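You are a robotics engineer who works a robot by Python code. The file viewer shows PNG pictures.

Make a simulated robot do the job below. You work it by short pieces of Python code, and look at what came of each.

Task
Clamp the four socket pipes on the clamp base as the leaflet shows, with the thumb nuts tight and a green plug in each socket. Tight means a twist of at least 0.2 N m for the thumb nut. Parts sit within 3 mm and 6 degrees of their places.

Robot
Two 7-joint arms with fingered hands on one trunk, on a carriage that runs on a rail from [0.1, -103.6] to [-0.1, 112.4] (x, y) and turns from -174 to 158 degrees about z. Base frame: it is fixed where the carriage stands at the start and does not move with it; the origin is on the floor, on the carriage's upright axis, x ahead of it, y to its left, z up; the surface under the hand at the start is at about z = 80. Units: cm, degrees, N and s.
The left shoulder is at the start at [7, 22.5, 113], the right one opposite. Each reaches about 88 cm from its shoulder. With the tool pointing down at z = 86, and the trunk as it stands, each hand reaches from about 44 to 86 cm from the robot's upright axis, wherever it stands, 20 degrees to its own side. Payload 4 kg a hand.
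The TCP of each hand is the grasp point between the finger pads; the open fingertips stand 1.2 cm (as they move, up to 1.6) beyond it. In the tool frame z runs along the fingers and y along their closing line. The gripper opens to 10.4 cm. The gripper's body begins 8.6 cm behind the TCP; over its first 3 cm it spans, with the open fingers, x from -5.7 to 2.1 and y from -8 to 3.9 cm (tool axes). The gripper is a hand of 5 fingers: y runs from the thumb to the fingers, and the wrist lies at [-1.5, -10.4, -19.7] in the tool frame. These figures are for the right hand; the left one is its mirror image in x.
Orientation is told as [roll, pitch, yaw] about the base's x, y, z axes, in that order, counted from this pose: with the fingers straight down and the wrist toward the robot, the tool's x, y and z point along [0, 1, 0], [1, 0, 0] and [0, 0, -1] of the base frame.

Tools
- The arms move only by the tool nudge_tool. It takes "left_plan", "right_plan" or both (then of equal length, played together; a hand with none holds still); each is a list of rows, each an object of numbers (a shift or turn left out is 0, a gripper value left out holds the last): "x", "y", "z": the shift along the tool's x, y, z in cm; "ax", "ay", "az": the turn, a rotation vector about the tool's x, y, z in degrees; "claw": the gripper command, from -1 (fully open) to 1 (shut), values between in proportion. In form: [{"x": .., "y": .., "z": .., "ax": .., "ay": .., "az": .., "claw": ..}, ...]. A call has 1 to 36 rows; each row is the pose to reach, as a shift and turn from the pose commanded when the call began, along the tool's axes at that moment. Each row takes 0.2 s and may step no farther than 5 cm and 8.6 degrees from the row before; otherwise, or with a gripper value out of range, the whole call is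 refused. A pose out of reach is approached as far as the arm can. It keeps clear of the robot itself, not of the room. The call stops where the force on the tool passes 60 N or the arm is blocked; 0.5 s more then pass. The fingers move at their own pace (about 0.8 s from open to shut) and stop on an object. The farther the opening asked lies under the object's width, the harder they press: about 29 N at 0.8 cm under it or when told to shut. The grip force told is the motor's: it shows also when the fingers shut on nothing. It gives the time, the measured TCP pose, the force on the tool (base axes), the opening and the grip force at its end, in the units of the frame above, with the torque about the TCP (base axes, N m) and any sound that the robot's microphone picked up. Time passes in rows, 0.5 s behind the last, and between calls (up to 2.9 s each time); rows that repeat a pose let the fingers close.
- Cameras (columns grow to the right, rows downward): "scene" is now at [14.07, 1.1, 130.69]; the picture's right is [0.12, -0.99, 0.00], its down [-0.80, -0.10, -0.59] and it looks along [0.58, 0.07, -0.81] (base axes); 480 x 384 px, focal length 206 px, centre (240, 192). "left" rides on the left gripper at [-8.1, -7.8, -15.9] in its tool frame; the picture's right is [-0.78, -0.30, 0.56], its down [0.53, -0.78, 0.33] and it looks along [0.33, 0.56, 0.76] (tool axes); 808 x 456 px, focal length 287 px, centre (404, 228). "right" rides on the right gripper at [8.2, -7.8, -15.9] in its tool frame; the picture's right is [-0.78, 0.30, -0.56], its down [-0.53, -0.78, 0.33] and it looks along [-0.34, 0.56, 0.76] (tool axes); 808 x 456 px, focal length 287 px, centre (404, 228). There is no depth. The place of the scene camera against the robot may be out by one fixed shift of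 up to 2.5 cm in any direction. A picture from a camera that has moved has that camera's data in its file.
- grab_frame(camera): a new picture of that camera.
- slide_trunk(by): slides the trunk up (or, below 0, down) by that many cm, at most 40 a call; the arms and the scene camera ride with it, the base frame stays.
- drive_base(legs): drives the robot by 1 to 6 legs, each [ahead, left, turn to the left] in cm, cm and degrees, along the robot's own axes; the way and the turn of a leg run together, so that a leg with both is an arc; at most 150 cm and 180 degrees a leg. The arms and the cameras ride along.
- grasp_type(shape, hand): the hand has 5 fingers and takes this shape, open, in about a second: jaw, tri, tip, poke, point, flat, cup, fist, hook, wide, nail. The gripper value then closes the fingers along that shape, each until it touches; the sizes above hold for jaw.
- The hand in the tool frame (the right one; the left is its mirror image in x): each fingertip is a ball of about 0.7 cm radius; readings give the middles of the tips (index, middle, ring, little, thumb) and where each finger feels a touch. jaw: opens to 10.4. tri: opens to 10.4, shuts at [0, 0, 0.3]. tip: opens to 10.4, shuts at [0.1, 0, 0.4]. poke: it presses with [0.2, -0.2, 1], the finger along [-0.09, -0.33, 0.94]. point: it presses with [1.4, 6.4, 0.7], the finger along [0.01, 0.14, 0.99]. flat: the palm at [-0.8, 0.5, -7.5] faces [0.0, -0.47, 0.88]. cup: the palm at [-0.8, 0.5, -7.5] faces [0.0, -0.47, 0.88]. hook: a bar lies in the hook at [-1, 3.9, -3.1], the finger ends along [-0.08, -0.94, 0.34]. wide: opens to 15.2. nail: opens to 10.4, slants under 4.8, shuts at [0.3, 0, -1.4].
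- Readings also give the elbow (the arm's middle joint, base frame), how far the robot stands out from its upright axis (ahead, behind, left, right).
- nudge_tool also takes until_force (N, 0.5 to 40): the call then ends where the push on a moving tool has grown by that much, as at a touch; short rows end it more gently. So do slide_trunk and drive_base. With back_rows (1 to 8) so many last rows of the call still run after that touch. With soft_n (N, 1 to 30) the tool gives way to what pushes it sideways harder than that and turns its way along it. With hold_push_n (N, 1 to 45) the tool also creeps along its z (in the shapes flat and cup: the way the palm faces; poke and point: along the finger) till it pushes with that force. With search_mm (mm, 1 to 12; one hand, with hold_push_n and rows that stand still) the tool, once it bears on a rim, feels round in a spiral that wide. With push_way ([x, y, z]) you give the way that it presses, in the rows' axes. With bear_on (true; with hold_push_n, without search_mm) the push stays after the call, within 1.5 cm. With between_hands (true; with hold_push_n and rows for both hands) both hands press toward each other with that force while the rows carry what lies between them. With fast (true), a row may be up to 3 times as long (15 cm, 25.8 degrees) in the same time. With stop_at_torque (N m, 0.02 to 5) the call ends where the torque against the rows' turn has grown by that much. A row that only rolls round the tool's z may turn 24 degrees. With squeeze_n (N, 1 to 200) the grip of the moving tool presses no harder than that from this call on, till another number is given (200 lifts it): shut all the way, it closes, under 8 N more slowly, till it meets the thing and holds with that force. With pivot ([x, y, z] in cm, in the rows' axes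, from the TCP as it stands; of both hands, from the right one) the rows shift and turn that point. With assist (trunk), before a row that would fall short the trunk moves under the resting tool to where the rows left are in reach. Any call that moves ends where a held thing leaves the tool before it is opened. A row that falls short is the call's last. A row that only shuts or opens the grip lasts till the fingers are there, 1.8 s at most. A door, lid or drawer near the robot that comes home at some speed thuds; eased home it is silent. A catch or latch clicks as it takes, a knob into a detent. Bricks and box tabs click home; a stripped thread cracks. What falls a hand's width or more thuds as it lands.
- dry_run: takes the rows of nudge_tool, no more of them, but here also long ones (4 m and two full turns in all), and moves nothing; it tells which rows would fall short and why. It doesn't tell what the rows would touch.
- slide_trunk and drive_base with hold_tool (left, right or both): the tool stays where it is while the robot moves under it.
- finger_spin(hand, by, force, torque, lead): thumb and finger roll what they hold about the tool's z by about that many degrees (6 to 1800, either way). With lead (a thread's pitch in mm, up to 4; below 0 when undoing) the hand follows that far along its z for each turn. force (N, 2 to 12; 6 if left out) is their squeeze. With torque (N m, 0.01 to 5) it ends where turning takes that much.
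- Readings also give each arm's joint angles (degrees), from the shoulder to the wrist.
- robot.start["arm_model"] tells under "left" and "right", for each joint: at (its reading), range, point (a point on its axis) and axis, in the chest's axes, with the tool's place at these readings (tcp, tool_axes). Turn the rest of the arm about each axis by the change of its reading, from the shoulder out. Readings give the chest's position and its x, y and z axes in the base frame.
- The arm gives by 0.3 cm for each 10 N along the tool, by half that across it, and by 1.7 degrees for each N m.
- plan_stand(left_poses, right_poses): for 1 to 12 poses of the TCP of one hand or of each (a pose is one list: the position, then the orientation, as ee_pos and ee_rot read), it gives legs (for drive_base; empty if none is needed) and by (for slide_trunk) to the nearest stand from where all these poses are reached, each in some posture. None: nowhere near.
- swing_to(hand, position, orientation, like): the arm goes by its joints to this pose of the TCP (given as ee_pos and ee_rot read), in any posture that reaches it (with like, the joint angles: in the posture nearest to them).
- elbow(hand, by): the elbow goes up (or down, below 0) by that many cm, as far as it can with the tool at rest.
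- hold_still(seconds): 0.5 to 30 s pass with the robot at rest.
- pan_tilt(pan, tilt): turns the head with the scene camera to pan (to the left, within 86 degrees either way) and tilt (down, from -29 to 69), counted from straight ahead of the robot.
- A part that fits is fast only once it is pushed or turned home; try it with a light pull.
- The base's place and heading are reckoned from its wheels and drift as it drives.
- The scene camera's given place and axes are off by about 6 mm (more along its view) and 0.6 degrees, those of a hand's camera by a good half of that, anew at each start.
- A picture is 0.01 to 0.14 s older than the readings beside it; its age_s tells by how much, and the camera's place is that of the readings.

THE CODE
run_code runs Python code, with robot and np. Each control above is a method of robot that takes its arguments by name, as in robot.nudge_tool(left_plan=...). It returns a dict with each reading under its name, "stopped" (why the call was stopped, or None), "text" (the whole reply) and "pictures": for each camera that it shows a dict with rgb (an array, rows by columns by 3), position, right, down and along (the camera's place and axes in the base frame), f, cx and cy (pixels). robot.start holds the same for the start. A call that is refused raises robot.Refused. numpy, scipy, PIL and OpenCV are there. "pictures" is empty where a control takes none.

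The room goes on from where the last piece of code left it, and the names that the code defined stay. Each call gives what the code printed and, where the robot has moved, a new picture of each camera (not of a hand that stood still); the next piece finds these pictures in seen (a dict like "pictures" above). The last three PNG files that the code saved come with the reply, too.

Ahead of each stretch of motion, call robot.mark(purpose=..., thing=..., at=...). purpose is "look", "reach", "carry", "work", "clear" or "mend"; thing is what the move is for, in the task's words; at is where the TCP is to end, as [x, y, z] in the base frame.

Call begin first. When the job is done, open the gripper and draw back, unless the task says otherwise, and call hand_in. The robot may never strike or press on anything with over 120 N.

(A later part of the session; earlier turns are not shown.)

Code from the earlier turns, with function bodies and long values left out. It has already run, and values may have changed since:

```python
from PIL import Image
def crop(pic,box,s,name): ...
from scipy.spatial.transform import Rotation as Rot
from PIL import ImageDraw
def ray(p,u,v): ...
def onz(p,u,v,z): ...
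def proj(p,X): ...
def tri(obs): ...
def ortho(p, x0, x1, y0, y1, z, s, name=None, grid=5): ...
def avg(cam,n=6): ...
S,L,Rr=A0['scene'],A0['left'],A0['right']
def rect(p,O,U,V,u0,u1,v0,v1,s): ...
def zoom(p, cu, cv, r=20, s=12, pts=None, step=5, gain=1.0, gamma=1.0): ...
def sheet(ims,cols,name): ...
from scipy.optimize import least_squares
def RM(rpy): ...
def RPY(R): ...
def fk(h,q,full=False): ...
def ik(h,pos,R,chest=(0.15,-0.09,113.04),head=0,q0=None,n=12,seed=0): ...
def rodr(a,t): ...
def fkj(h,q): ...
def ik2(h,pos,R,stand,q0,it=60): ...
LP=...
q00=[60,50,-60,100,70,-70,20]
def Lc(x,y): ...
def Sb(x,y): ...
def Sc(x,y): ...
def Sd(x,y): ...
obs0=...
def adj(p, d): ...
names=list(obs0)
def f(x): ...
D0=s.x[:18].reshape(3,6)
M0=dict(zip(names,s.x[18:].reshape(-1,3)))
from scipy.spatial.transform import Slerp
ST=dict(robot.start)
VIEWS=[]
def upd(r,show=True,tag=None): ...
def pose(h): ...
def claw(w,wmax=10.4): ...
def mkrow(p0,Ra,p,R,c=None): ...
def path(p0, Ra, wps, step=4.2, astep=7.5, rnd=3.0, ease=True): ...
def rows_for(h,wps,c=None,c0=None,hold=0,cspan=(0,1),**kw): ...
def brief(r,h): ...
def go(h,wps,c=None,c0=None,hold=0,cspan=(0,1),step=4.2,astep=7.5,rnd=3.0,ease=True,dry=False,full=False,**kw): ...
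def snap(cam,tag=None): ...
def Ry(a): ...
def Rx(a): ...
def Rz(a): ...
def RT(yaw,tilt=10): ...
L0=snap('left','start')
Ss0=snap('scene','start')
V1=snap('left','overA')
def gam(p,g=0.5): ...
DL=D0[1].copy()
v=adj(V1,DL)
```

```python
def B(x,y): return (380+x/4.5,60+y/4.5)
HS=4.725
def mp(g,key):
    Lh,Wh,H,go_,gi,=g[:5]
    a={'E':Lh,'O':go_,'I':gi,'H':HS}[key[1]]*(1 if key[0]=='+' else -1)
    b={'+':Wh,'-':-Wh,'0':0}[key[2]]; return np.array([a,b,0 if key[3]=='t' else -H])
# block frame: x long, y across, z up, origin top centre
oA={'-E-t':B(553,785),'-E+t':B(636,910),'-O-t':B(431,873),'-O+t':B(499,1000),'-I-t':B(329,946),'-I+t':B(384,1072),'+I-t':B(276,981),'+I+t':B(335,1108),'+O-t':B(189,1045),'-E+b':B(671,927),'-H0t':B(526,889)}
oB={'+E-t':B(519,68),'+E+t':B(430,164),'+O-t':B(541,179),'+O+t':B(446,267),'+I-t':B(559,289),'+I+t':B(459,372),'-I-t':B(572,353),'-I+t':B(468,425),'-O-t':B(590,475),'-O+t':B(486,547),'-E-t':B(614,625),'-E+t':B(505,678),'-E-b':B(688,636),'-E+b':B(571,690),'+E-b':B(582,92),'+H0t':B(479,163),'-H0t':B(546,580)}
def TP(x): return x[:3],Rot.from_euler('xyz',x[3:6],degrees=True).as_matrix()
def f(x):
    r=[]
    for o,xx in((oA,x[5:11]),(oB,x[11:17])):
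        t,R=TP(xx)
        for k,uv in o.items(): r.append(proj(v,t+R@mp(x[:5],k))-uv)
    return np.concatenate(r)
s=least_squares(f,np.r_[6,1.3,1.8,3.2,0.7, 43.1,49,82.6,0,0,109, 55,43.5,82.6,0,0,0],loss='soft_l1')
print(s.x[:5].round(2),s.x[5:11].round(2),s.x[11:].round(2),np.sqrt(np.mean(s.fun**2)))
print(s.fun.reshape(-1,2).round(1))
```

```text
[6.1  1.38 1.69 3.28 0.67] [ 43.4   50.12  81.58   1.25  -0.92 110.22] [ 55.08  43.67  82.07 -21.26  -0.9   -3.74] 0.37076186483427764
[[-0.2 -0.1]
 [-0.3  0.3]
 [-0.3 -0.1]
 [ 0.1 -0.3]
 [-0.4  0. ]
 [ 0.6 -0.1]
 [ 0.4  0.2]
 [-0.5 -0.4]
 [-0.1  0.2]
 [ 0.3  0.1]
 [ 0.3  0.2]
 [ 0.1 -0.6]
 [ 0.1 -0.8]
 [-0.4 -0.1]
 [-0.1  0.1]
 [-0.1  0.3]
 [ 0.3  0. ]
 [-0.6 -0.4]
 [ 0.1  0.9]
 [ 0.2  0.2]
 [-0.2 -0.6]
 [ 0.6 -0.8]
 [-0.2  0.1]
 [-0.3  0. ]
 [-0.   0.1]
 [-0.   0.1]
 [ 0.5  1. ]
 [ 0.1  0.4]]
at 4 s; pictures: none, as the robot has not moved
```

```python
sheet([zoom(gam(L0),405,432,24,10),zoom(gam(L0),402,378,24,10),zoom(gam(L0),350,356,24,10),zoom(L0,415,310,24,10),zoom(L0,395,255,24,10),zoom(L0,410,290,24,10)],3,'a.png')
sheet([zoom(V1,588,365,24,10),zoom(V1,608,103,24,10),zoom(V1,565,90,24,10),zoom(V1,582,47,24,10),zoom(V1,462,140,24,10),zoom(V1,400,178,24,10)],3,'b.png')
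sheet([zoom(Ss0,100,216,24,10),zoom(Ss0,112,160,24,10),zoom(Ss0,125,140,24,10),zoom(Ss0,270,236,24,10),zoom(Ss0,75,195,24,10),zoom(Ss0,90,137,24,10)],3,'c.png')
```

```text
at 4 s; pictures: a.png, b.png, c.png
```

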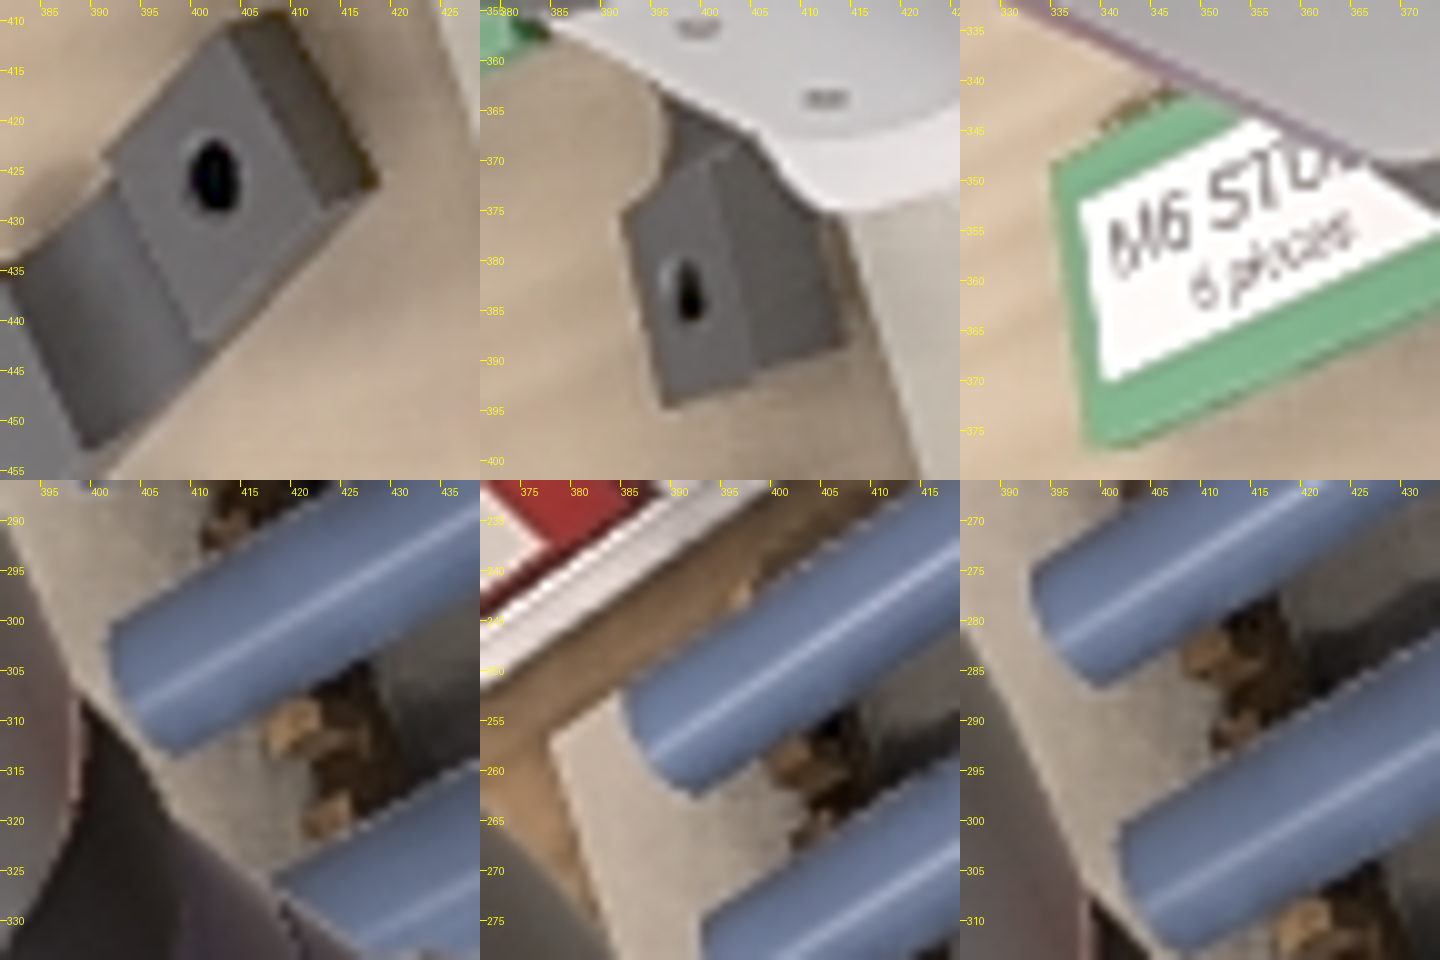

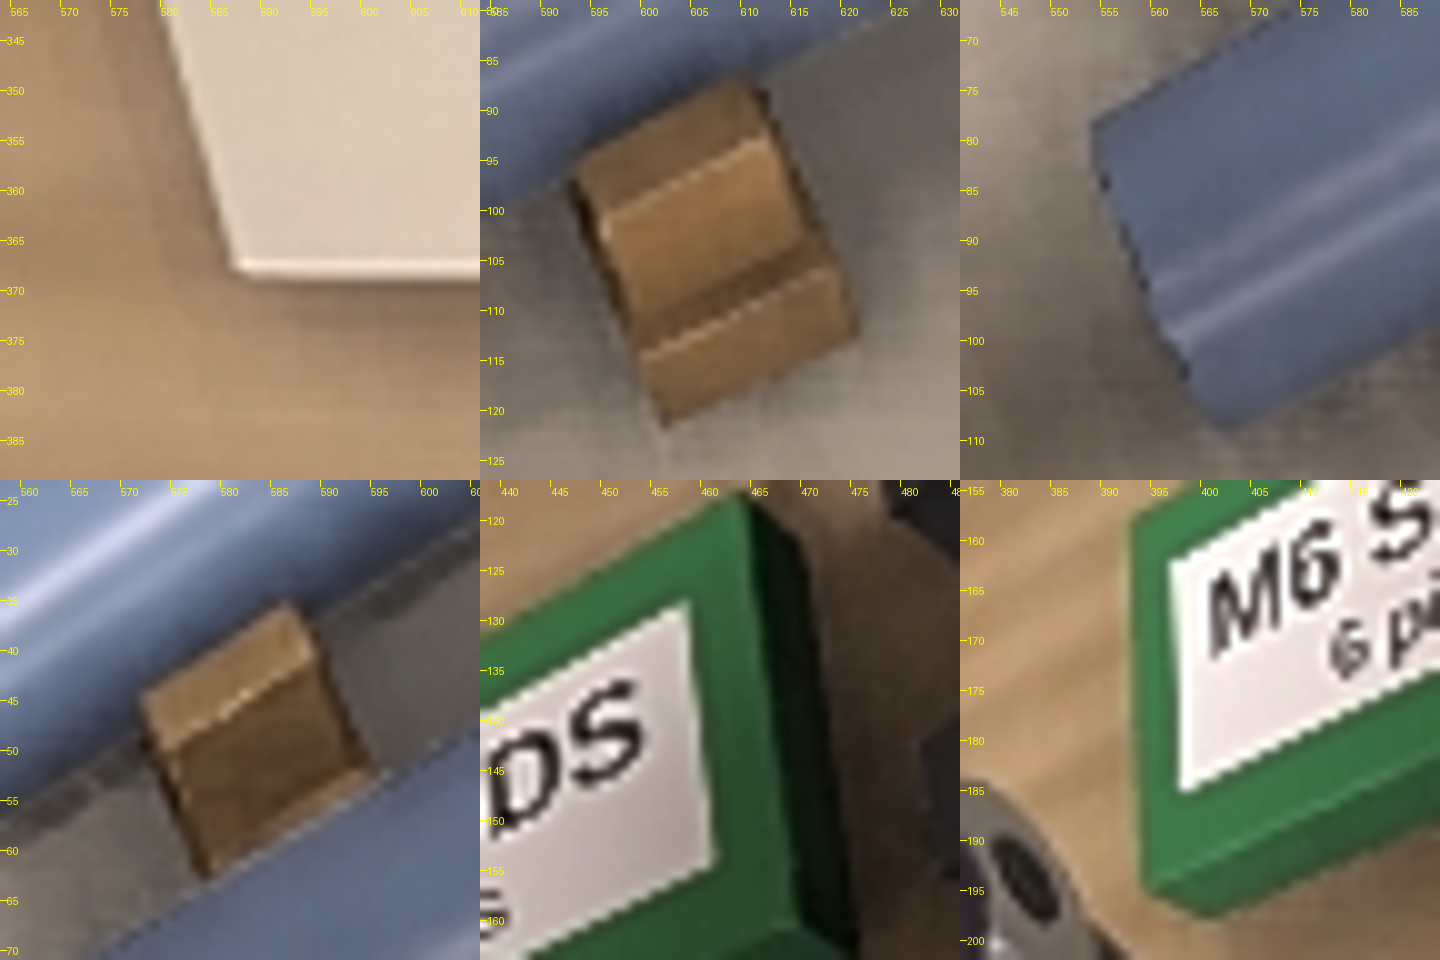

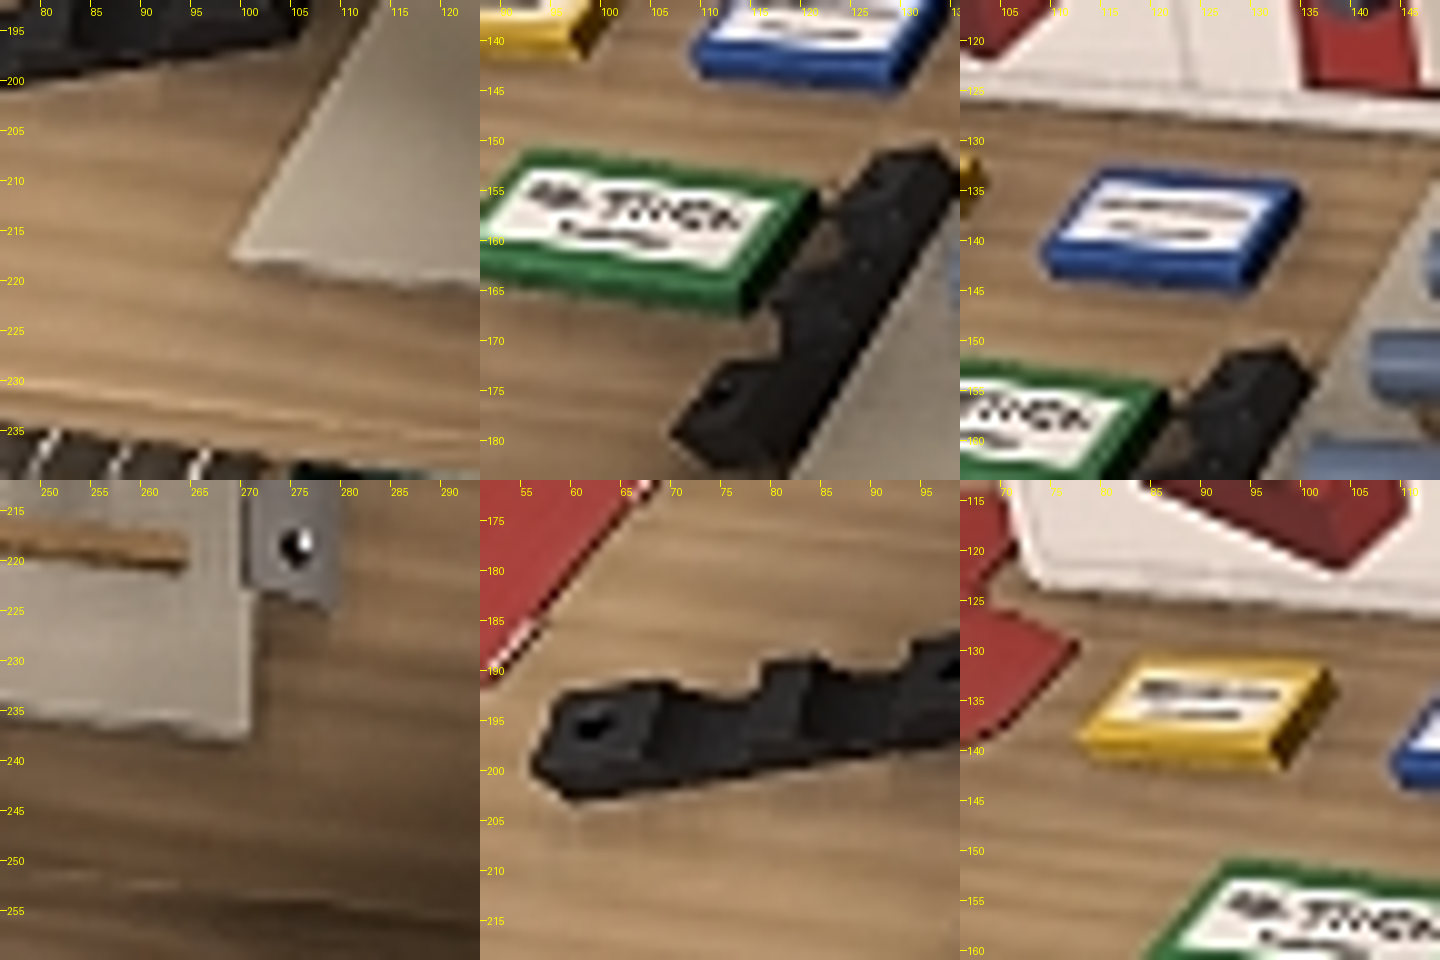

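```python
class BA:
    def __init__(s): s.P={};s.pr={};s.obs=[];s.extra=[];s.views={}
    def par(s,n,v,sig=None,mean=None):
        if n not in s.P:
            s.P[n]=np.atleast_1d(np.array(v,float))
            if sig is not None: s.pr[n]=(np.array(v if mean is None else mean,float),np.array(sig,float))
    def view(s,n,p,cam,drift=None):
        s.views[n]=(p,cam,drift); s.par('n_'+n,np.zeros(6),[0.03]*3+[0.07]*3)
    def cam(s,n,P=None):
        P=P or s.P;p,c,dr=s.views[n];q=adj(p,P['m_'+c]+P['n_'+n])
        if dr:
            d=P[dr];R=Rz(d[2]);q['position']=R@q['position']+[d[0],d[1],0]
            for k in('right','down','along'): q[k]=R@q[k]
        return q
    def add(s,view,fn,uv,sig=0.4,name=''): s.obs.append((view,fn,np.array(uv,float),sig,name))
    def pt(s,n,view,uv,sig=0.4,init=None):
        if n not in s.P: s.P[n]=np.array(init,float)
        s.add(view,lambda P,n=n:P[n],uv,sig,n)
    def solve(s,free=None,show=1.2):
        ks=list(s.P) if free is None else free;sz=[len(s.P[k]) for k in ks];ix=np.r_[0,np.cumsum(sz)]
        def un(x):
            P=dict(s.P);P.update({k:x[ix[i]:ix[i+1]] for i,k in enumerate(ks)});return P
        def f(x):
            P=un(x);cs={n:s.cam(n,P) for n in s.views}
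            r=[(proj(cs[v],fn(P))-uv).ravel()/sg for v,fn,uv,sg,_ in s.obs]
            r+=[np.atleast_1d((P[k]-m)/sg) for k,(m,sg) in s.pr.items()]
            r+=[np.atleast_1d(e(P)) for e in s.extra]
            return np.concatenate(r)
        o=least_squares(f,np.concatenate([s.P[k] for k in ks]),loss='soft_l1',f_scale=2)
        s.P=un(o.x);C=np.linalg.pinv(o.jac.T@o.jac);sd=np.sqrt(np.diag(C));s.sd={k:sd[ix[i]:ix[i+1]] for i,k in enumerate(ks)}
        cs={n:s.cam(n) for n in s.views};es=[]
        for v,fn,uv,sg,nm in s.obs:
            e=proj(cs[v],fn(s.P))-uv;es.append(e.ravel())
            if np.abs(e).max()>show: print('  res',v,nm,e.round(1))
        print('rms',np.sqrt(np.mean(np.concatenate(es)**2)).round(2))
    def show(s,*ks):
        for k in ks: print(k,s.P[k].round(2),'+-',s.sd[k].round(2) if k in s.sd else '')
ba=BA()
ba.par('m_S',np.zeros(6),[1.4]*3+[0.5]*3);ba.par('m_L',np.zeros(6),[0.25]*3+[0.3]*3);ba.par('m_R',np.zeros(6),[0.25]*3+[0.3]*3)
ba.view('S',S,'S');ba.view('L',L,'L');ba.view('R',Rr,'R');ba.view('V1',V1,'L');ba.view('S0',Ss0,'S')
for n in names:
    if n in('sAr','sBn'): continue
    for c,uv in obs0[n].items(): ba.pt(n,c,uv,0.5,M0[n])
ba.par('gs',[6.1,1.35,1.7,3.28,0.67]);ba.par('hs',[4.725])
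ba.par('sA',[43.4,50.1,81.8,0,0,110]);ba.par('sB',[55.08,43.67,82.07,-21,-1,-3.7])
def blk(obj,key,g='gs'):
    def fn(P):
        t,R=TP(P[obj]);p=mp(P[g],key)
        if key[1]=='H': p[0]=np.sign(p[0])*P['hs'][0]
        return t+R@p
    return fn
for k,uv in oA.items(): ba.add('V1',blk('sA',k),uv,0.4,'A'+k)
for k,uv in oB.items(): ba.add('V1',blk('sB',k),uv,0.4,'B'+k)
for k,uv in {'-H0t':(402.5,425.7),'-E-t':(403.4,410.5),'-E+t':(414,428.8),'-O-t':(391.4,423.7),'-O+t':(401.3,442.3),'-E+b':(419,426.7)}.items(): ba.add('L',blk('sA',k),uv,0.5,'A'+k)
for k,uv in {'-H0t':(398.3,382.7),'-E+t':(396.5,395),'-E-t':(406,391.2),'-O+t':(392,375.5),'-E-b':(414.3,388.5)}.items(): ba.add('L',blk('sB',k),uv,0.5,'B'+k)
ba.add('S',blk('sA','-H0t'),Sb(411,559),0.5);ba.add('S',blk('sA','+H0t'),Sb(156,599),0.5);ba.add('S',blk('sB','-H0t'),Sb(507,458),0.5)
for n,init,o in [('lFL',(58,55,82),{'L':(337.9,352.3),'V1':(396.9,162.2),'S0':(93.1,152.8)}),('lNL',(55,55,82),{'L':(340.3,370.3),'V1':(398,185.4),'S0':(88.1,159.8)}),('lFR',(58,47,82),{'V1':(458.8,128),'S0':(118.3,155.8)}),('lNR',(55,47,82),{'V1':(461.3,154.5),'S0':(113.5,163.2)}),
    ('matNL',(37,41,81),{'V1':(587.5,368.5),'S0':(98.9,218)}),('matFL',(72,41,81),{'L':(377.8,256.8),'S':Sb(765,158)}),('matNR',(37,-4,81),{'S0':(271,238)})]:
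    for c,uv in o.items(): ba.pt(n,c,uv,0.5,init)
ba.extra.append(lambda P:np.array([P[k][2]-P['matFR'][2] for k in('matNL','matFL','matNR')])/0.03)
ba.extra.append(lambda P:np.array([np.linalg.norm(P[a]-P[b])-2*P['hs'][0] for a,b in [('y1f','y1n'),('y2f','y2n'),('r1f','r1n'),('r2f','r2n'),('p1h','p1h2'),('studFL','studFR')]])/0.02)
ba.extra.append(lambda P:P['sA'][3:5]/0.1)
ba.extra.append(lambda P:np.array([P['y1f'][2]-P['y1n'][2],P['y2f'][2]-P['y1n'][2],P['y2n'][2]-P['y1n'][2],P['r1f'][2]-P['r1n'][2],P['r2f'][2]-P['r1n'][2],P['r2n'][2]-P['r1n'][2],P['nut2'][2]-P['nut3'][2],P['nut4'][2]-P['nut3'][2],P['baseFL'][2]-P['baseFR'][2],P['studFL'][2]-P['studFR'][2]])/0.02)
ba.solve();ba.show(*[k for k in ba.P if not k.startswith('n_')])
```

```text
rms 0.24
m_S [-0.01  0.58  1.31  0.34  0.02 -0.19] +- [0.24 0.35 0.2  0.26 0.19 0.16]
m_L [-0.11  0.24 -0.01 -0.17  0.1   0.51] +- [0.2  0.23 0.17 0.16 0.2  0.18]
m_R [ 0.15  0.01 -0.02  0.16  0.05  0.17] +- [0.23 0.21 0.2  0.24 0.23 0.17]
matFR [72.92 -4.1  80.6 ] +- [0.31 0.24 0.32]
nut1 [67.97  7.84 82.27] +- [0.29 0.23 0.33]
nut2 [58.72 -9.28 81.31] +- [0.26 0.22 0.31]
nut3 [ 61.07 -16.25  81.31] +- [0.27 0.25 0.31]
nut4 [75.23 29.01 81.31] +- [0.36 0.29 0.31]
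p1h [53.79  2.17 81.42] +- [0.24 0.2  0.31]
p1h2 [44.26  1.48 82.45] +- [0.22 0.2  0.36]
p2h [51.77 -5.03 80.8 ] +- [0.24 0.21 0.31]
p2c1 [53.13 -3.73 80.82] +- [0.24 0.21 0.32]
p2c2 [53.17 -6.33 80.12] +- [0.25 0.21 0.32]
p1c1 [55.05  3.63 80.96] +- [0.25 0.2  0.32]
p1c2 [55.22  0.8  81.25] +- [0.25 0.21 0.32]
plugC [67.75  2.29 83.91] +- [0.28 0.22 0.31]
plugD [79.29 15.74 83.14] +- [0.37 0.26 0.36]
leafBL [73.81  9.47 80.27] +- [0.33 0.24 0.35]
leafBR [ 74.28 -32.92  79.84] +- [0.47 0.38 0.55]
leafTR [ 89.65 -32.69 106.21] +- [0.96 0.44 0.44]
y1f [49.11 27.17 84.24] +- [0.23 0.23 0.31]
y1n [39.51 27.11 84.24] +- [0.21 0.22 0.31]
y2f [49.13 21.68 84.24] +- [0.23 0.21 0.31]
y2n [39.53 21.63 84.24] +- [0.21 0.2  0.31]
r1f [49.13 16.19 82.41] +- [0.23 0.2  0.32]
r1n [39.53 16.18 82.41] +- [0.21 0.19 0.32]
r2f [49.14 10.67 82.41] +- [0.23 0.2  0.32]
r2n [39.53 10.68 82.41] +- [0.21 0.19 0.32]
baseFL [ 55.16 -15.4   80.97] +- [0.26 0.24 0.38]
baseFR [ 57.23 -29.2   80.97] +- [0.28 0.3  0.38]
studFL [ 51.57 -17.98  89.46] +- [0.23 0.23 0.32]
studFR [ 52.97 -27.49  89.46] +- [0.24 0.26 0.32]
studFRb [ 52.93 -27.59  81.14] +- [0.27 0.28 0.43]
gs [6.19 1.38 1.69 3.33 0.68] +- [0.04 0.01 0.03 0.03 0.02]
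hs [4.8] +- [0.03]
sA [ 4.3300e+01  5.0480e+01  8.1500e+01  1.0000e-02 -2.0000e-02  1.0966e+02] +- [0.24 0.25 0.28 0.1  0.1  0.27]
sB [ 55.08  43.95  81.98 -21.03  -0.38  -3.6 ] +- [0.26 0.22 0.26 0.54 0.39 0.25]
lFL [59.69 56.32 81.22] +- [0.32 0.31 0.33]
lNL [56.52 56.49 81.14] +- [0.31 0.33 0.34]
lFR [59.54 47.62 80.81] +- [0.49 0.34 0.52]
lNR [56.72 48.12 80.29] +- [0.46 0.36 0.55]
matNL [36.75 41.92 80.6 ] +- [0.22 0.22 0.32]
matFL [72.97 42.09 80.6 ] +- [0.35 0.33 0.32]
matNR [36.65 -4.07 80.6 ] +- [0.27 0.24 0.32]
at 4 s; pictures: none, as the robot has not moved
```

```python
r=robot.grab_frame(camera='left');print(r['text']);print(r.keys())
p0,Ra=pose('left')
tips=np.array(ST['left_fingertips'])
vv=ba.cam('V1')
uv=proj(vv,p0+tips@Ra.T);print(uv)
zoom(r['pictures']['left'],405,275,70,8,pts=uv,step=10).save('a.png')
```

```text
taken
dict_keys(['stopped', 'text', 'taken', 'pictures'])
[[406.72166985 238.59223359]
 [390.49825138 251.60535713]
 [319.43306027 288.6002872 ]
 [295.39998541 298.8788008 ]
 [423.22658829 310.59276535]]
at 4 s; pictures: a.png
```

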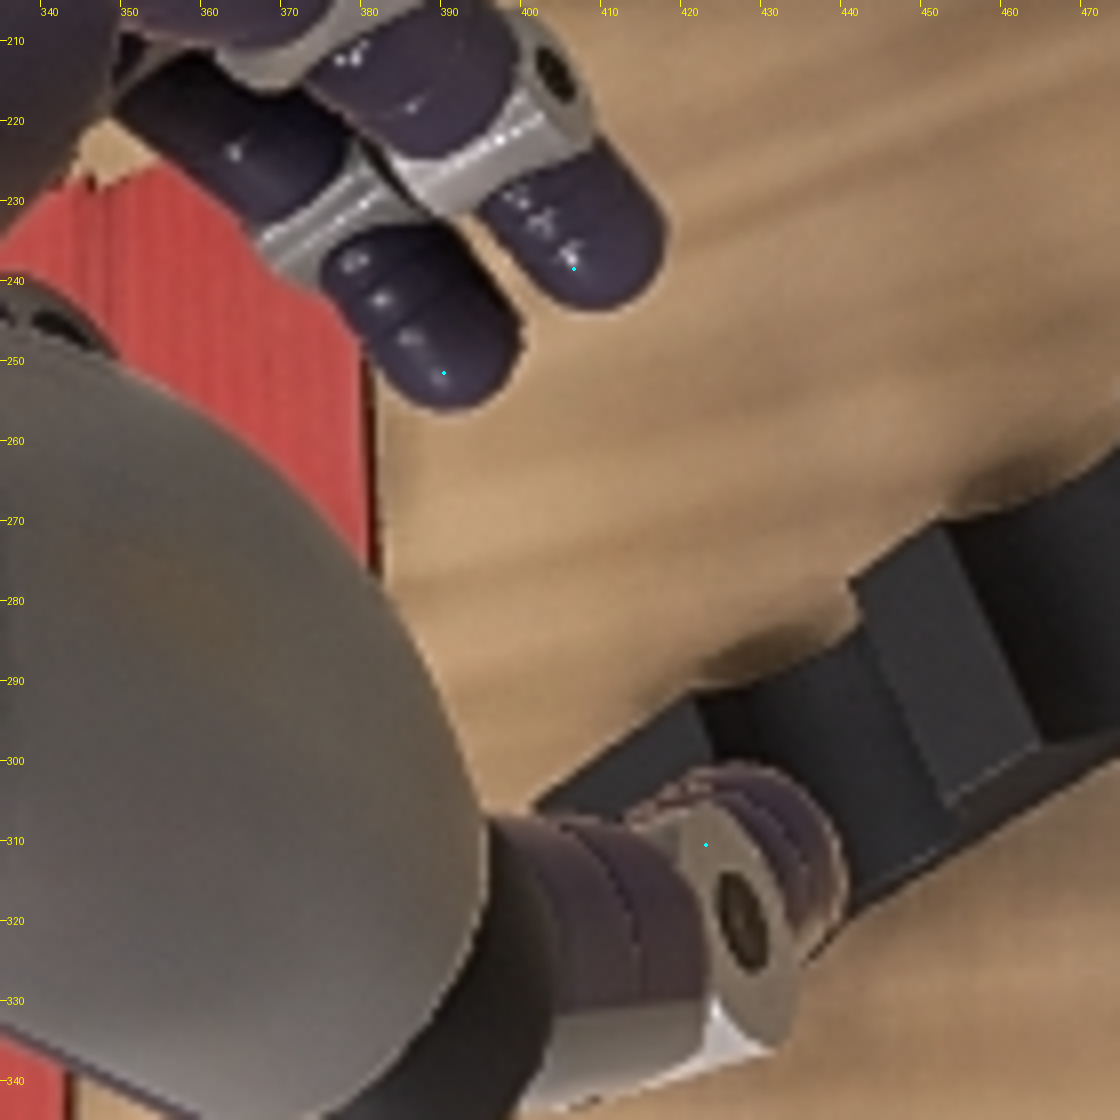

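```python
r=go('left',[((43.2,50.3,85),RT(19.7)),((43.22,50.4,81.7),RT(19.7))],hold=1,step=3)
print(ST['left_fingertips'])
V2=snap('left','atA');ba.view('V2',V2,'L')
def overlay(p,segs,box,s,name=None,g=0.6,pts=None):
    im=Image.fromarray(gam(p,g)['rgb']).crop(box);im=im.resize((int(im.width*s),int(im.height*s)),Image.BICUBIC);d=ImageDraw.Draw(im,'RGBA')
    for sg in segs:
        uv=(proj(p,np.array(sg))-box[:2])*s;d.line([tuple(a) for a in uv],fill=(0,255,0,170))
    if pts is not None:
        for u in (proj(p,np.array(pts))-box[:2])*s: d.ellipse([u[0]-2,u[1]-2,u[0]+2,u[1]+2],fill=(255,0,0))
    if name: im.save(name)
    return im
def circ(c,r,R=np.eye(3),n=24):
    a=np.linspace(0,2*np.pi,n+1);return np.array(c)+(np.stack([np.cos(a),np.sin(a),0*a],1)*r)@R.T
def blksegs(t,R,g,hs=4.8,rh=0.45,top=True):
    Lh,Wh,H,go_,gi=g[:5];S_=[]
    for a,b in ([(-Lh,-go_),(-gi,gi),(go_,Lh)] if top else [(-Lh,Lh)]): S_.append([[a,-Wh,0],[b,-Wh,0],[b,Wh,0],[a,Wh,0],[a,-Wh,0]])
    S_.append([[-Lh,-Wh,-H],[Lh,-Wh,-H],[Lh,Wh,-H],[-Lh,Wh,-H],[-Lh,-Wh,-H]])
    S_+=[circ([hs,0,0],rh),circ([-hs,0,0],rh)]
    return [t+np.array(a)@R.T for a in S_]
p0,Ra=pose('left')
overlay(ba.cam('V2'),blksegs(*TP(ba.P['sA']),ba.P['gs']),(330,170,560,360),6,'a.png',pts=p0+np.array(ST['left_fingertips'])@Ra.T)
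```

```text
t 4.9 stopped None | pos [43.14, 50.25, 81.75] rot [10.1, 0.0, 20.2] F [0.2, -0.3, 0.6] T [-0.02, 0.0, 0.01] w 4.79 g 0.1 q [25.7, 95.5, -50.9, 119.2, 39.5, -53.1, 66.5]
   > left joints allow a turn about the tool's z of: [30.0, -120.0]
[[-0.86, 3.07, 0.44], [0.95, 3.21, 0.4], [2.46, -0.74, -5.47], [3.57, -0.8, -6.27], [0.02, -3.28, 0.23]]
at 5 s; pictures: scene, left, a.png
```

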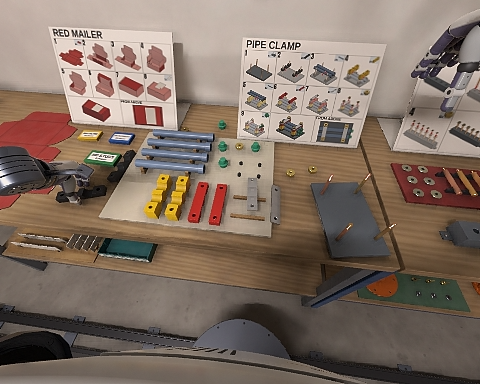

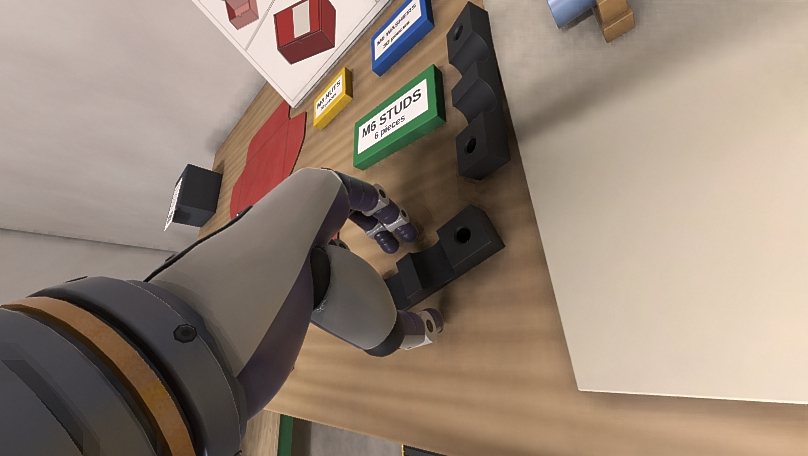

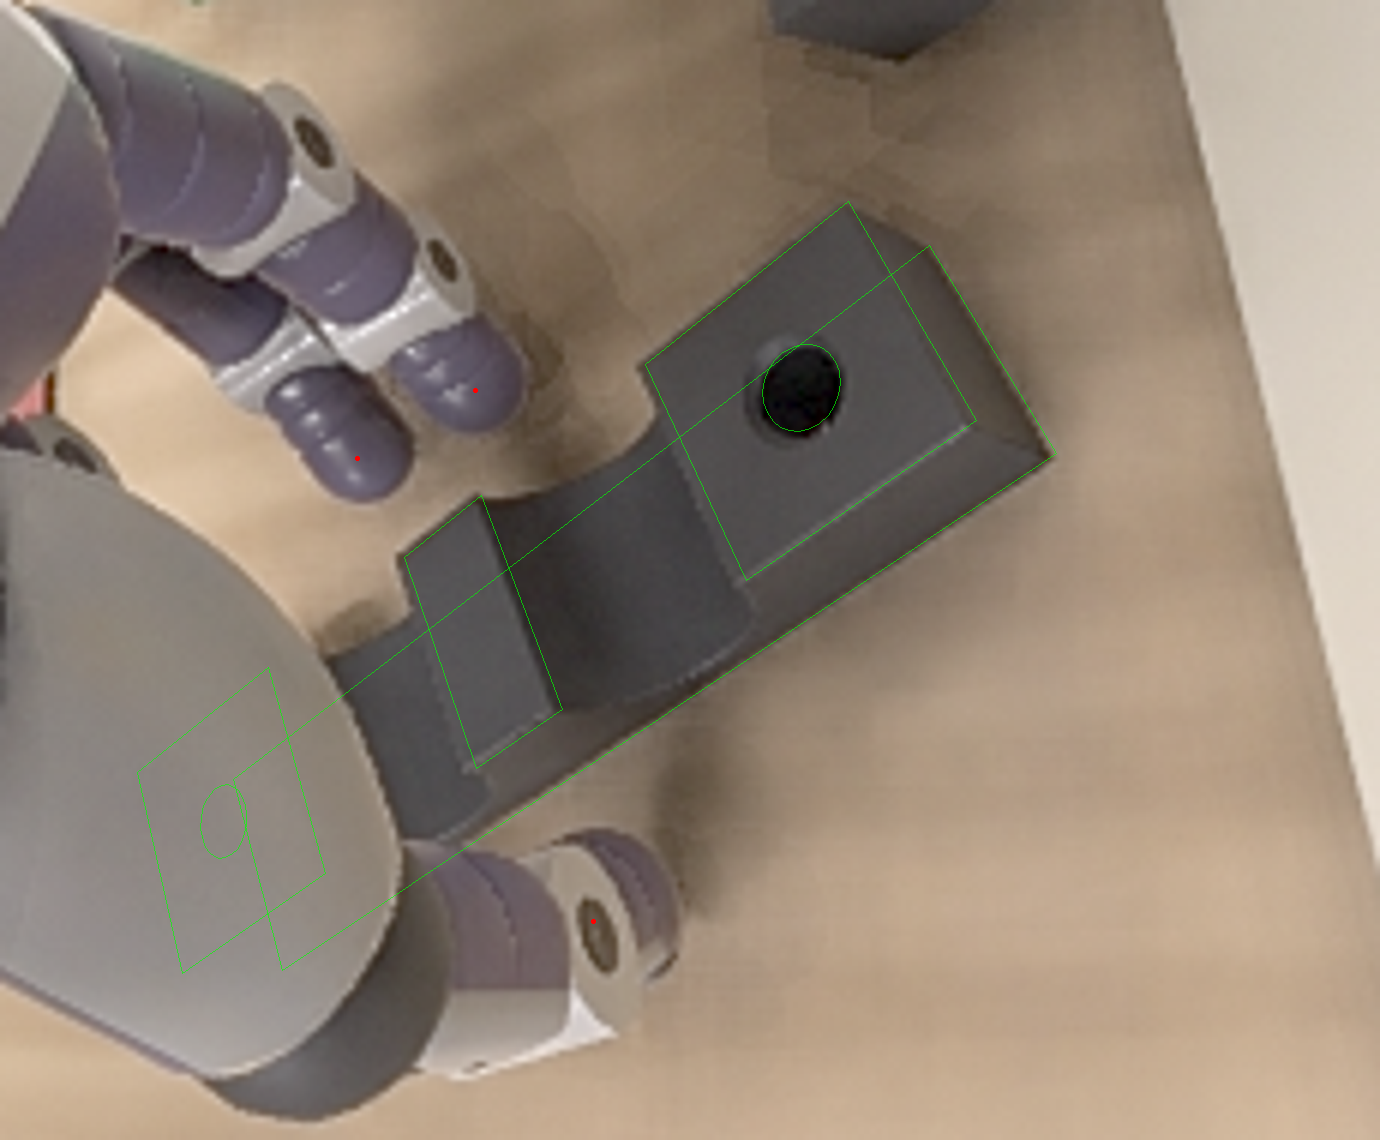

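```python
r=go('left',[((43.25,50.42,80.85),RT(19.7))],step=0.25,ease=False,until_force=2.0,full=True)
```

```text
clock: 6.0
left_ee_pos: [43.32, 50.52, 81.46]
left_ee_rot: [10.0, -0.1, 20.2]
left_wrist_force: [-0.7, 0.5, 0.4]
left_ft_torque: [0.0, -0.03, 0.02]
left_width: 4.94
left_grip_force: 0.0
left_shape: tri
left_fingertips: [[-0.88, 3.19, 0.38], [0.95, 3.21, 0.4], [2.46, -0.74, -5.47], [3.57, -0.8, -6.27], [0.02, -3.28, 0.23]]
left_joint angles: [25.5, 95.2, -51.1, 118.8, 39.0, -52.8, 66.7]
left_elbow: [7.5, 56.35, 114.86]
right_ee_pos: [55.6, -28.76, 110.42]
right_ee_rot: [0.1, 0.0, 0.1]
right_wrist_force: [0.4, 0.6, -0.1]
right_ft_torque: [0.01, -0.01, 0.03]
right_width: 10.35
right_grip_force: 0.1
right_shape: jaw
right_fingertips: [[0.63, 5.85, 0.33], [-1.11, 5.93, 0.39], [-2.77, 5.81, -0.01], [-4.31, 5.72, -1.9], [-0.04, -5.84, 0.19]]
right_joint angles: [80.9, 54.2, -45.5, 106.9, -112.9, 100.8, -139.8]
right_elbow: [27.83, -49.19, 110.64]
left joints allow a turn about the tool's z of: [30.0, -120.0]
trunk travel left (down, up): [-62.2, 31.8]
robot x, y, heading: [0.15, 0.23, 0.0]
stands out: [63.1, 22.8, 134.4, 125.6]
chest position: [0.02, -0.01, 112.72]
chest axes: [[1.0, 0.0, 0.0001], [0.0, 1.0, 0.0], [-0.0001, 0.0, 1.0]]
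head pan, tilt: [6.9, 54.0]
stopped in row 3 (left hand): the force on the tool changed by as much as was asked; the commanded pose now lies on the row's line, as far along as the tool got
at 6 s; pictures: scene
```

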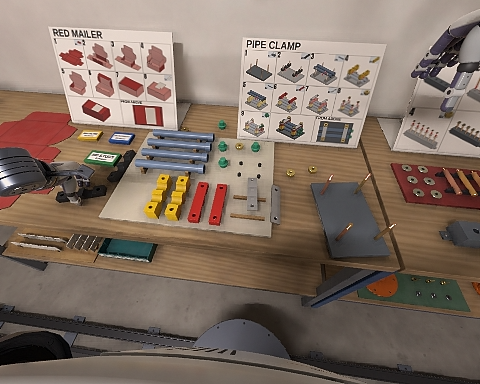

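```python
r=upd(robot.nudge_tool(left_plan=[{'claw':1}],squeeze_n=20),show=False);brief(r,'left');print(ST['left_fingertips'])
V3=snap('left','gripA');ba.view('V3',V3,'L')
p0,Ra=pose('left')
overlay(ba.cam('V3'),blksegs(*TP(ba.P['sA']),ba.P['gs']),(330,170,560,360),6,'a.png',pts=p0+np.array(ST['left_fingertips'])@Ra.T)
```

```text
t 7.6 stopped None | pos [43.3, 50.54, 81.45] rot [10.1, 0.0, 20.2] F [0.0, 0.6, 0.2] T [0.01, -0.01, -0.02] w 2.24 g 20.4 q [25.5, 95.2, -51.1, 118.8, 39.0, -52.8, 66.7]
   > left_mean force: [0.18, 0.04, 0.89]
   > left_touch: [[-0.9, 1.34, 0.37], [0.77, 1.37, 0.41], -, -, [0.07, -1.54, 0.31]]
   > left joints allow a turn about the tool's z of: [30.0, -120.0]
[[-0.91, 1.78, 0.43], [0.9, 1.88, 0.33], [2.46, -0.73, -5.8], [3.66, -0.81, -6.43], [-0.02, -1.92, 0.31]]
at 8 s; pictures: scene, left, a.png
```

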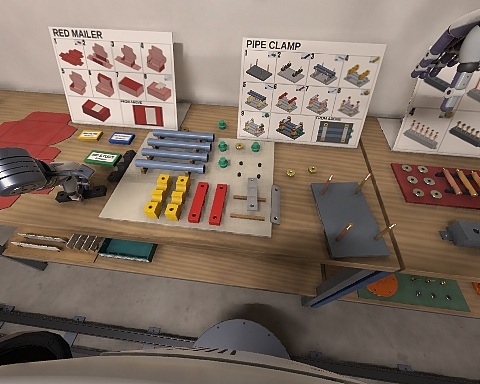

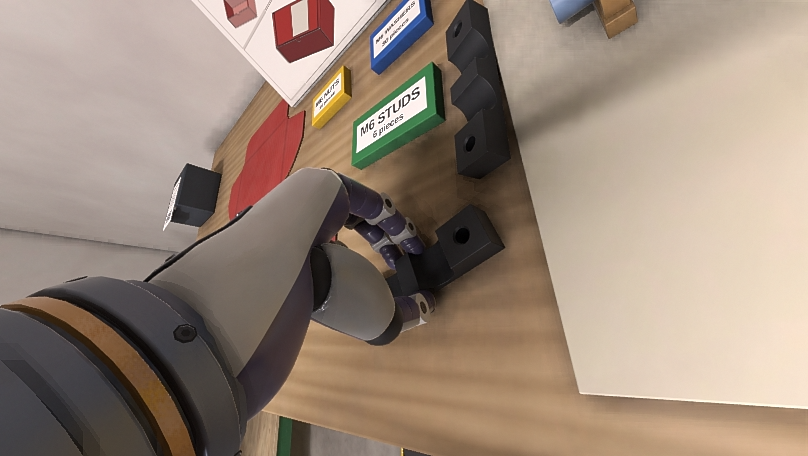

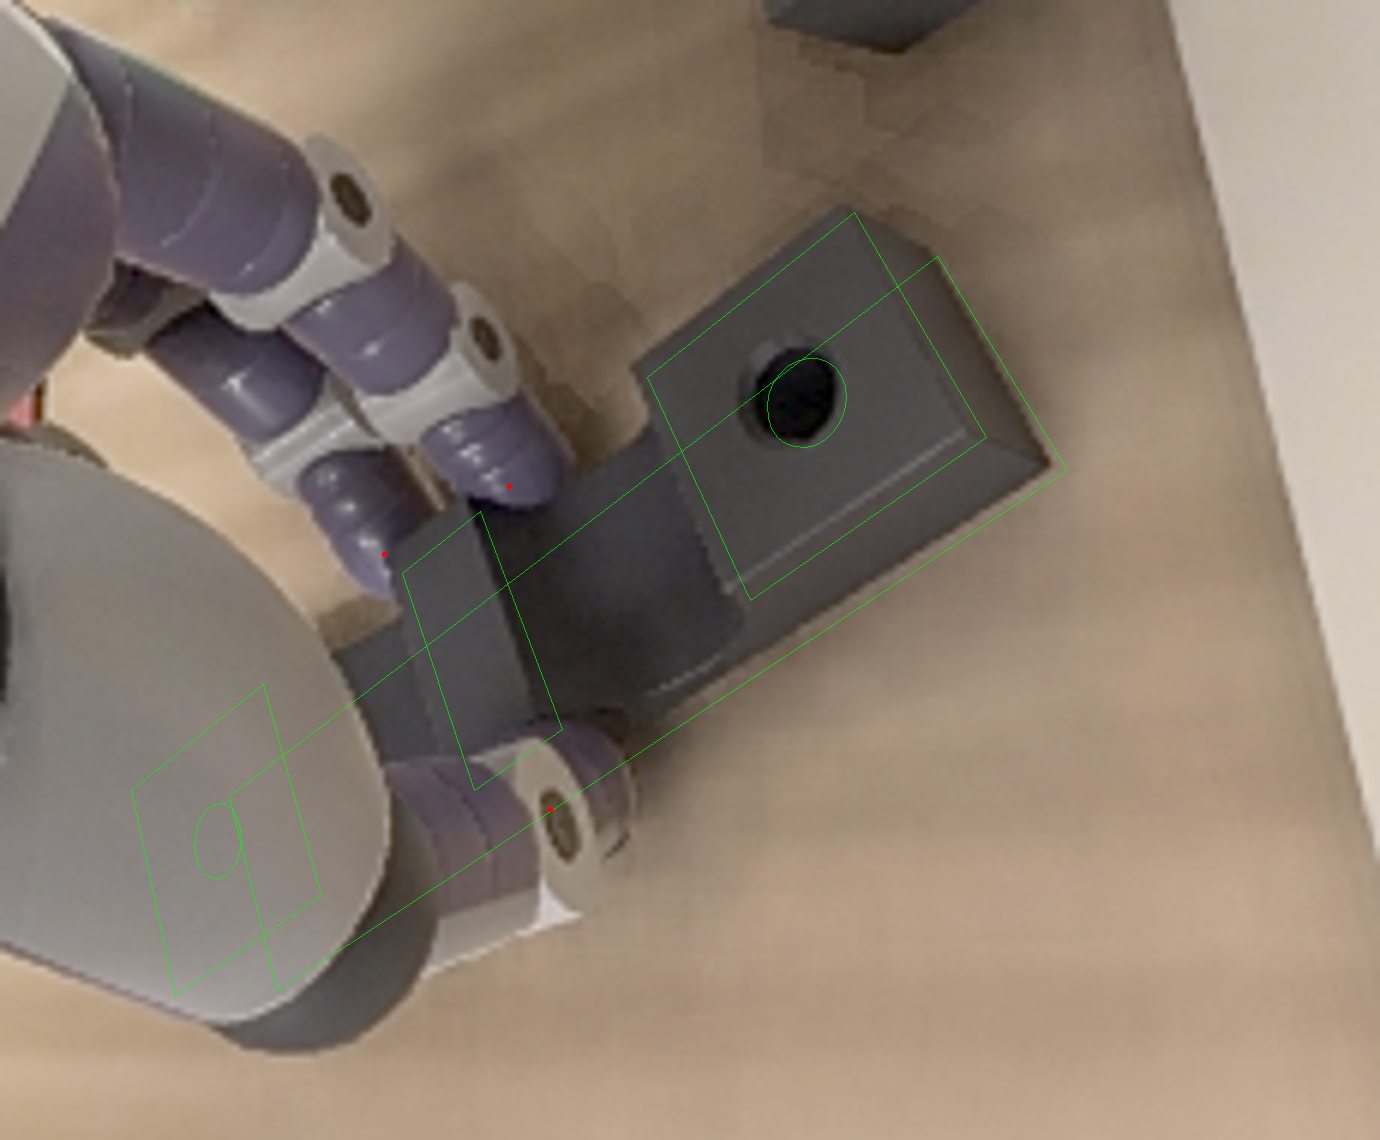

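```python
def both(wl,wr,cl=None,cr=None,dry=False,hold=0,**kw):
    kp={k:kw.pop(k) for k in('step','astep','rnd') if k in kw}
    pl=path(*pose('left'),wl,**kp);pr=path(*pose('right'),wr,**kp);n=max(len(pl),len(pr))+hold
    pl+=[pl[-1]]*(n-len(pl));pr+=[pr[-1]]*(n-len(pr))
    a=[mkrow(*pose('left'),p,R,cl) for p,R in pl];b=[mkrow(*pose('right'),p,R,cr) for p,R in pr]
    if dry: print(n,robot.dry_run(left_plan=a,right_plan=b)['text']);return
    r=upd(robot.nudge_tool(left_plan=a,right_plan=b,**kw),show=False);brief(r,'left');brief(r,'right');return r
HD=-23
hov=Rz(-HD)@np.array([52.0,-19.5,96.5]);print(hov)
wl=[((43.3,50.5,88),RT(20.2)),((46,40,96),RT(22)),(hov,RT(8.3-HD))]
wr=[((58,-41,109),RM((0,0,45)))]
both(wl,wr,dry=True)
```

```text
[55.48550939  2.36817404 96.5       ]
16 right hand would fall short: row 4, 5, 6, 7, 8, 9, 10, 11, 12, 13, 14, 15, 16 (row 4: joint 7 at its end (1 is at the shoulder); short by 0.5 cm and 2.0 degrees; another posture of the arm reaches the last pose; with assist the robot looks for a place from which the rows are in reach)
left fingertips at the last pose, as now bent (base frame): [[57.0, 2.4, 96.2], [56.1, 3.9, 96.5], [53.7, 3.1, 102.8], [53.1, 4.0, 103.6], [53.4, 1.2, 96.4]]
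right fingertips at the last pose, as now bent (base frame): [[61.5, -36.5, 108.7], [62.8, -37.6, 108.6], [64.0, -38.8, 109.0], [64.9, -40.0, 110.9], [53.7, -45.2, 108.8]]
at 8 s; pictures: scene
```

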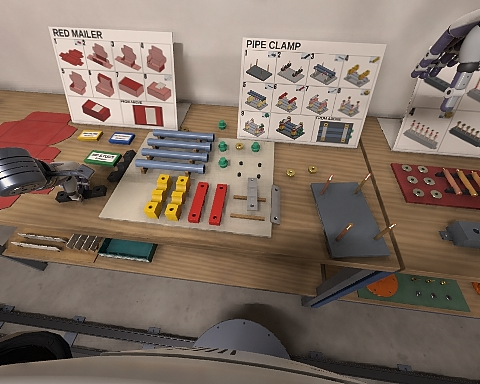

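```python
wr=[((56,-41,110.4),RM((0,0,0)))]
both(wl,wr,dry=True)
robot.mark(purpose='carry',thing='black saddle',at=[52.3,-22.7,82.3])
r=both(wl,wr)
V4=snap('left','carryA')
```

```text
16 every row is in reach
left fingertips at the last pose, as now bent (base frame): [[57.0, 2.4, 96.2], [56.1, 3.9, 96.5], [53.7, 3.1, 102.8], [53.1, 4.0, 103.6], [53.4, 1.2, 96.4]]
right fingertips at the last pose, as now bent (base frame): [[61.7, -40.4, 110.1], [61.8, -42.1, 110.0], [61.8, -43.8, 110.4], [61.6, -45.3, 112.3], [50.0, -41.0, 110.2]]
t 11.3 stopped None | pos [55.15, 2.14, 96.82] rot [10.0, 0.2, 30.6] F [0.0, -0.1, -0.3] T [-0.01, -0.01, 0.0] w 2.01 g 14.1 q [102.9, 9.7, -98.6, 92.0, 70.8, -104.6, 105.6]
   > left_touch: [[-0.94, 1.3, 0.44], [0.48, 1.41, 0.37], -, -, [-0.15, -1.38, 0.23]]
   > left joints allow a turn about the tool's z of: [190.0, -80.0]
   > right joints allow a turn about the tool's z of: [130.0, -10.0]
t 11.3 stopped None | pos [55.9, -40.9, 110.46] rot [0.1, 0.0, 0.1] F [0.2, 0.5, 0.3] T [0.0, 0.0, 0.03] w 10.35 g 0.0 q [77.2, 65.4, -40.8, 96.9, -108.2, 94.2, -157.7]
   > left joints allow a turn about the tool's z of: [190.0, -80.0]
   > right joints allow a turn about the tool's z of: [130.0, -10.0]
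at 11 s; pictures: scene, right, left
```

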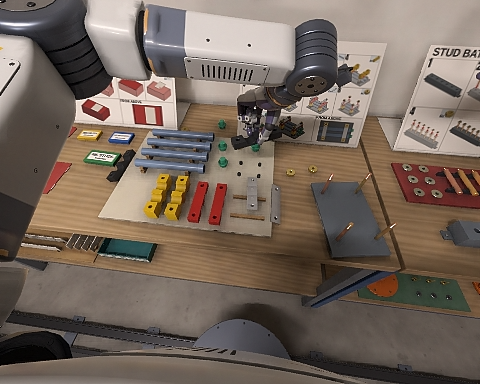

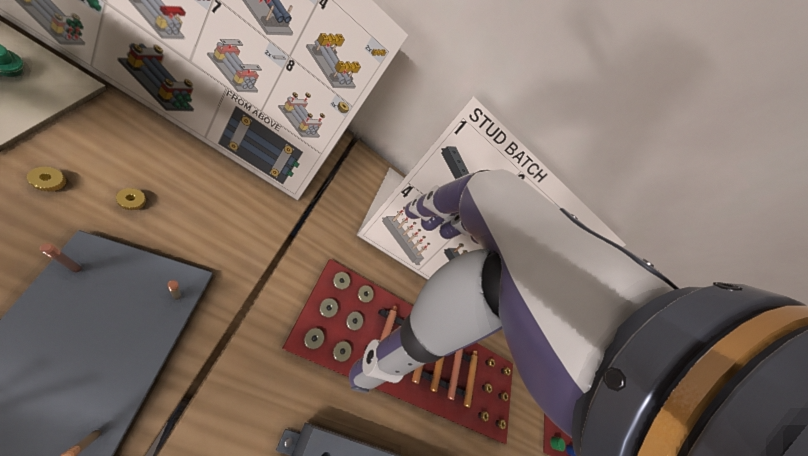

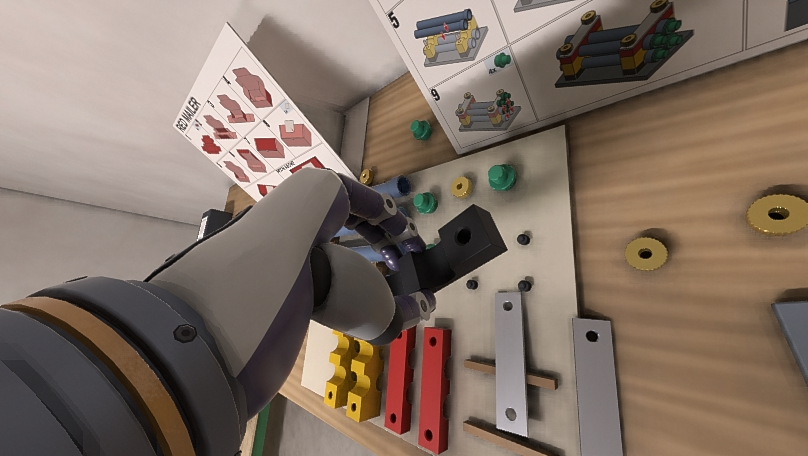

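```python
V4r=snap('right','carryA')
print(V4['position'],V4r['position'],seen['left']['position'])
r=upd(robot.drive_base(legs=[[0,0,HD]]))
V5=snap('left','hovA');V5r=snap('right','hovA');V5s=snap('scene','hovA')
print(V5['position'])
```

```text
[ 53.96 -11.05 111.07] [ 48.08 -32.82 126.28] [ 53.96 -11.05 111.07]
clock: 13.1
left_ee_pos: [51.67, -19.29, 96.71]
left_ee_rot: [10.0, 0.2, 7.7]
left_wrist_force: [-0.5, -0.6, -0.6]
left_ft_torque: [-0.04, 0.02, 0.04]
left_width: 2.05
left_grip_force: 14.1
left_shape: tri
left_fingertips: [[-0.99, 1.71, 0.5], [0.94, 1.76, 0.4], [2.54, -0.43, -6.53], [3.74, -0.61, -7.13], [-0.13, -1.85, 0.24]]
left_touch: [[-1.02, 1.35, 0.4], [0.51, 1.37, 0.42], -, -, [-0.1, -1.43, 0.29]]
left_joint angles: [102.8, 9.8, -98.6, 92.2, 70.7, -104.6, 105.6]
left_elbow: [47.08, 8.85, 119.89]
right_ee_pos: [35.54, -59.33, 110.48]
right_ee_rot: [-0.1, 0.1, -22.9]
right_wrist_force: [-0.2, 0.2, -1.2]
right_ft_torque: [0.0, 0.02, 0.0]
right_width: 10.35
right_grip_force: 0.0
right_shape: jaw
right_fingertips: [[0.63, 5.85, 0.33], [-1.11, 5.93, 0.39], [-2.77, 5.81, -0.01], [-4.31, 5.72, -1.9], [-0.04, -5.84, 0.19]]
right_joint angles: [77.2, 65.4, -40.7, 96.9, -108.1, 94.1, -157.7]
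right_elbow: [-0.03, -57.24, 110.62]
trunk travel left (down, up): [-62.0, 32.0]
robot x, y, heading: [-0.05, -0.04, -22.9]
stands out: [63.5, 64.0, 128.6, 120.6]
chest position: [0.07, 0.06, 112.5]
chest axes: [[0.9213, -0.3889, -0.0003], [0.3889, 0.9213, -0.0006], [0.0005, 0.0005, 1.0]]
head pan, tilt: [6.9, 54.0]
[ 45.21 -31.13 111.08]
at 13 s; pictures: scene, right, left
```

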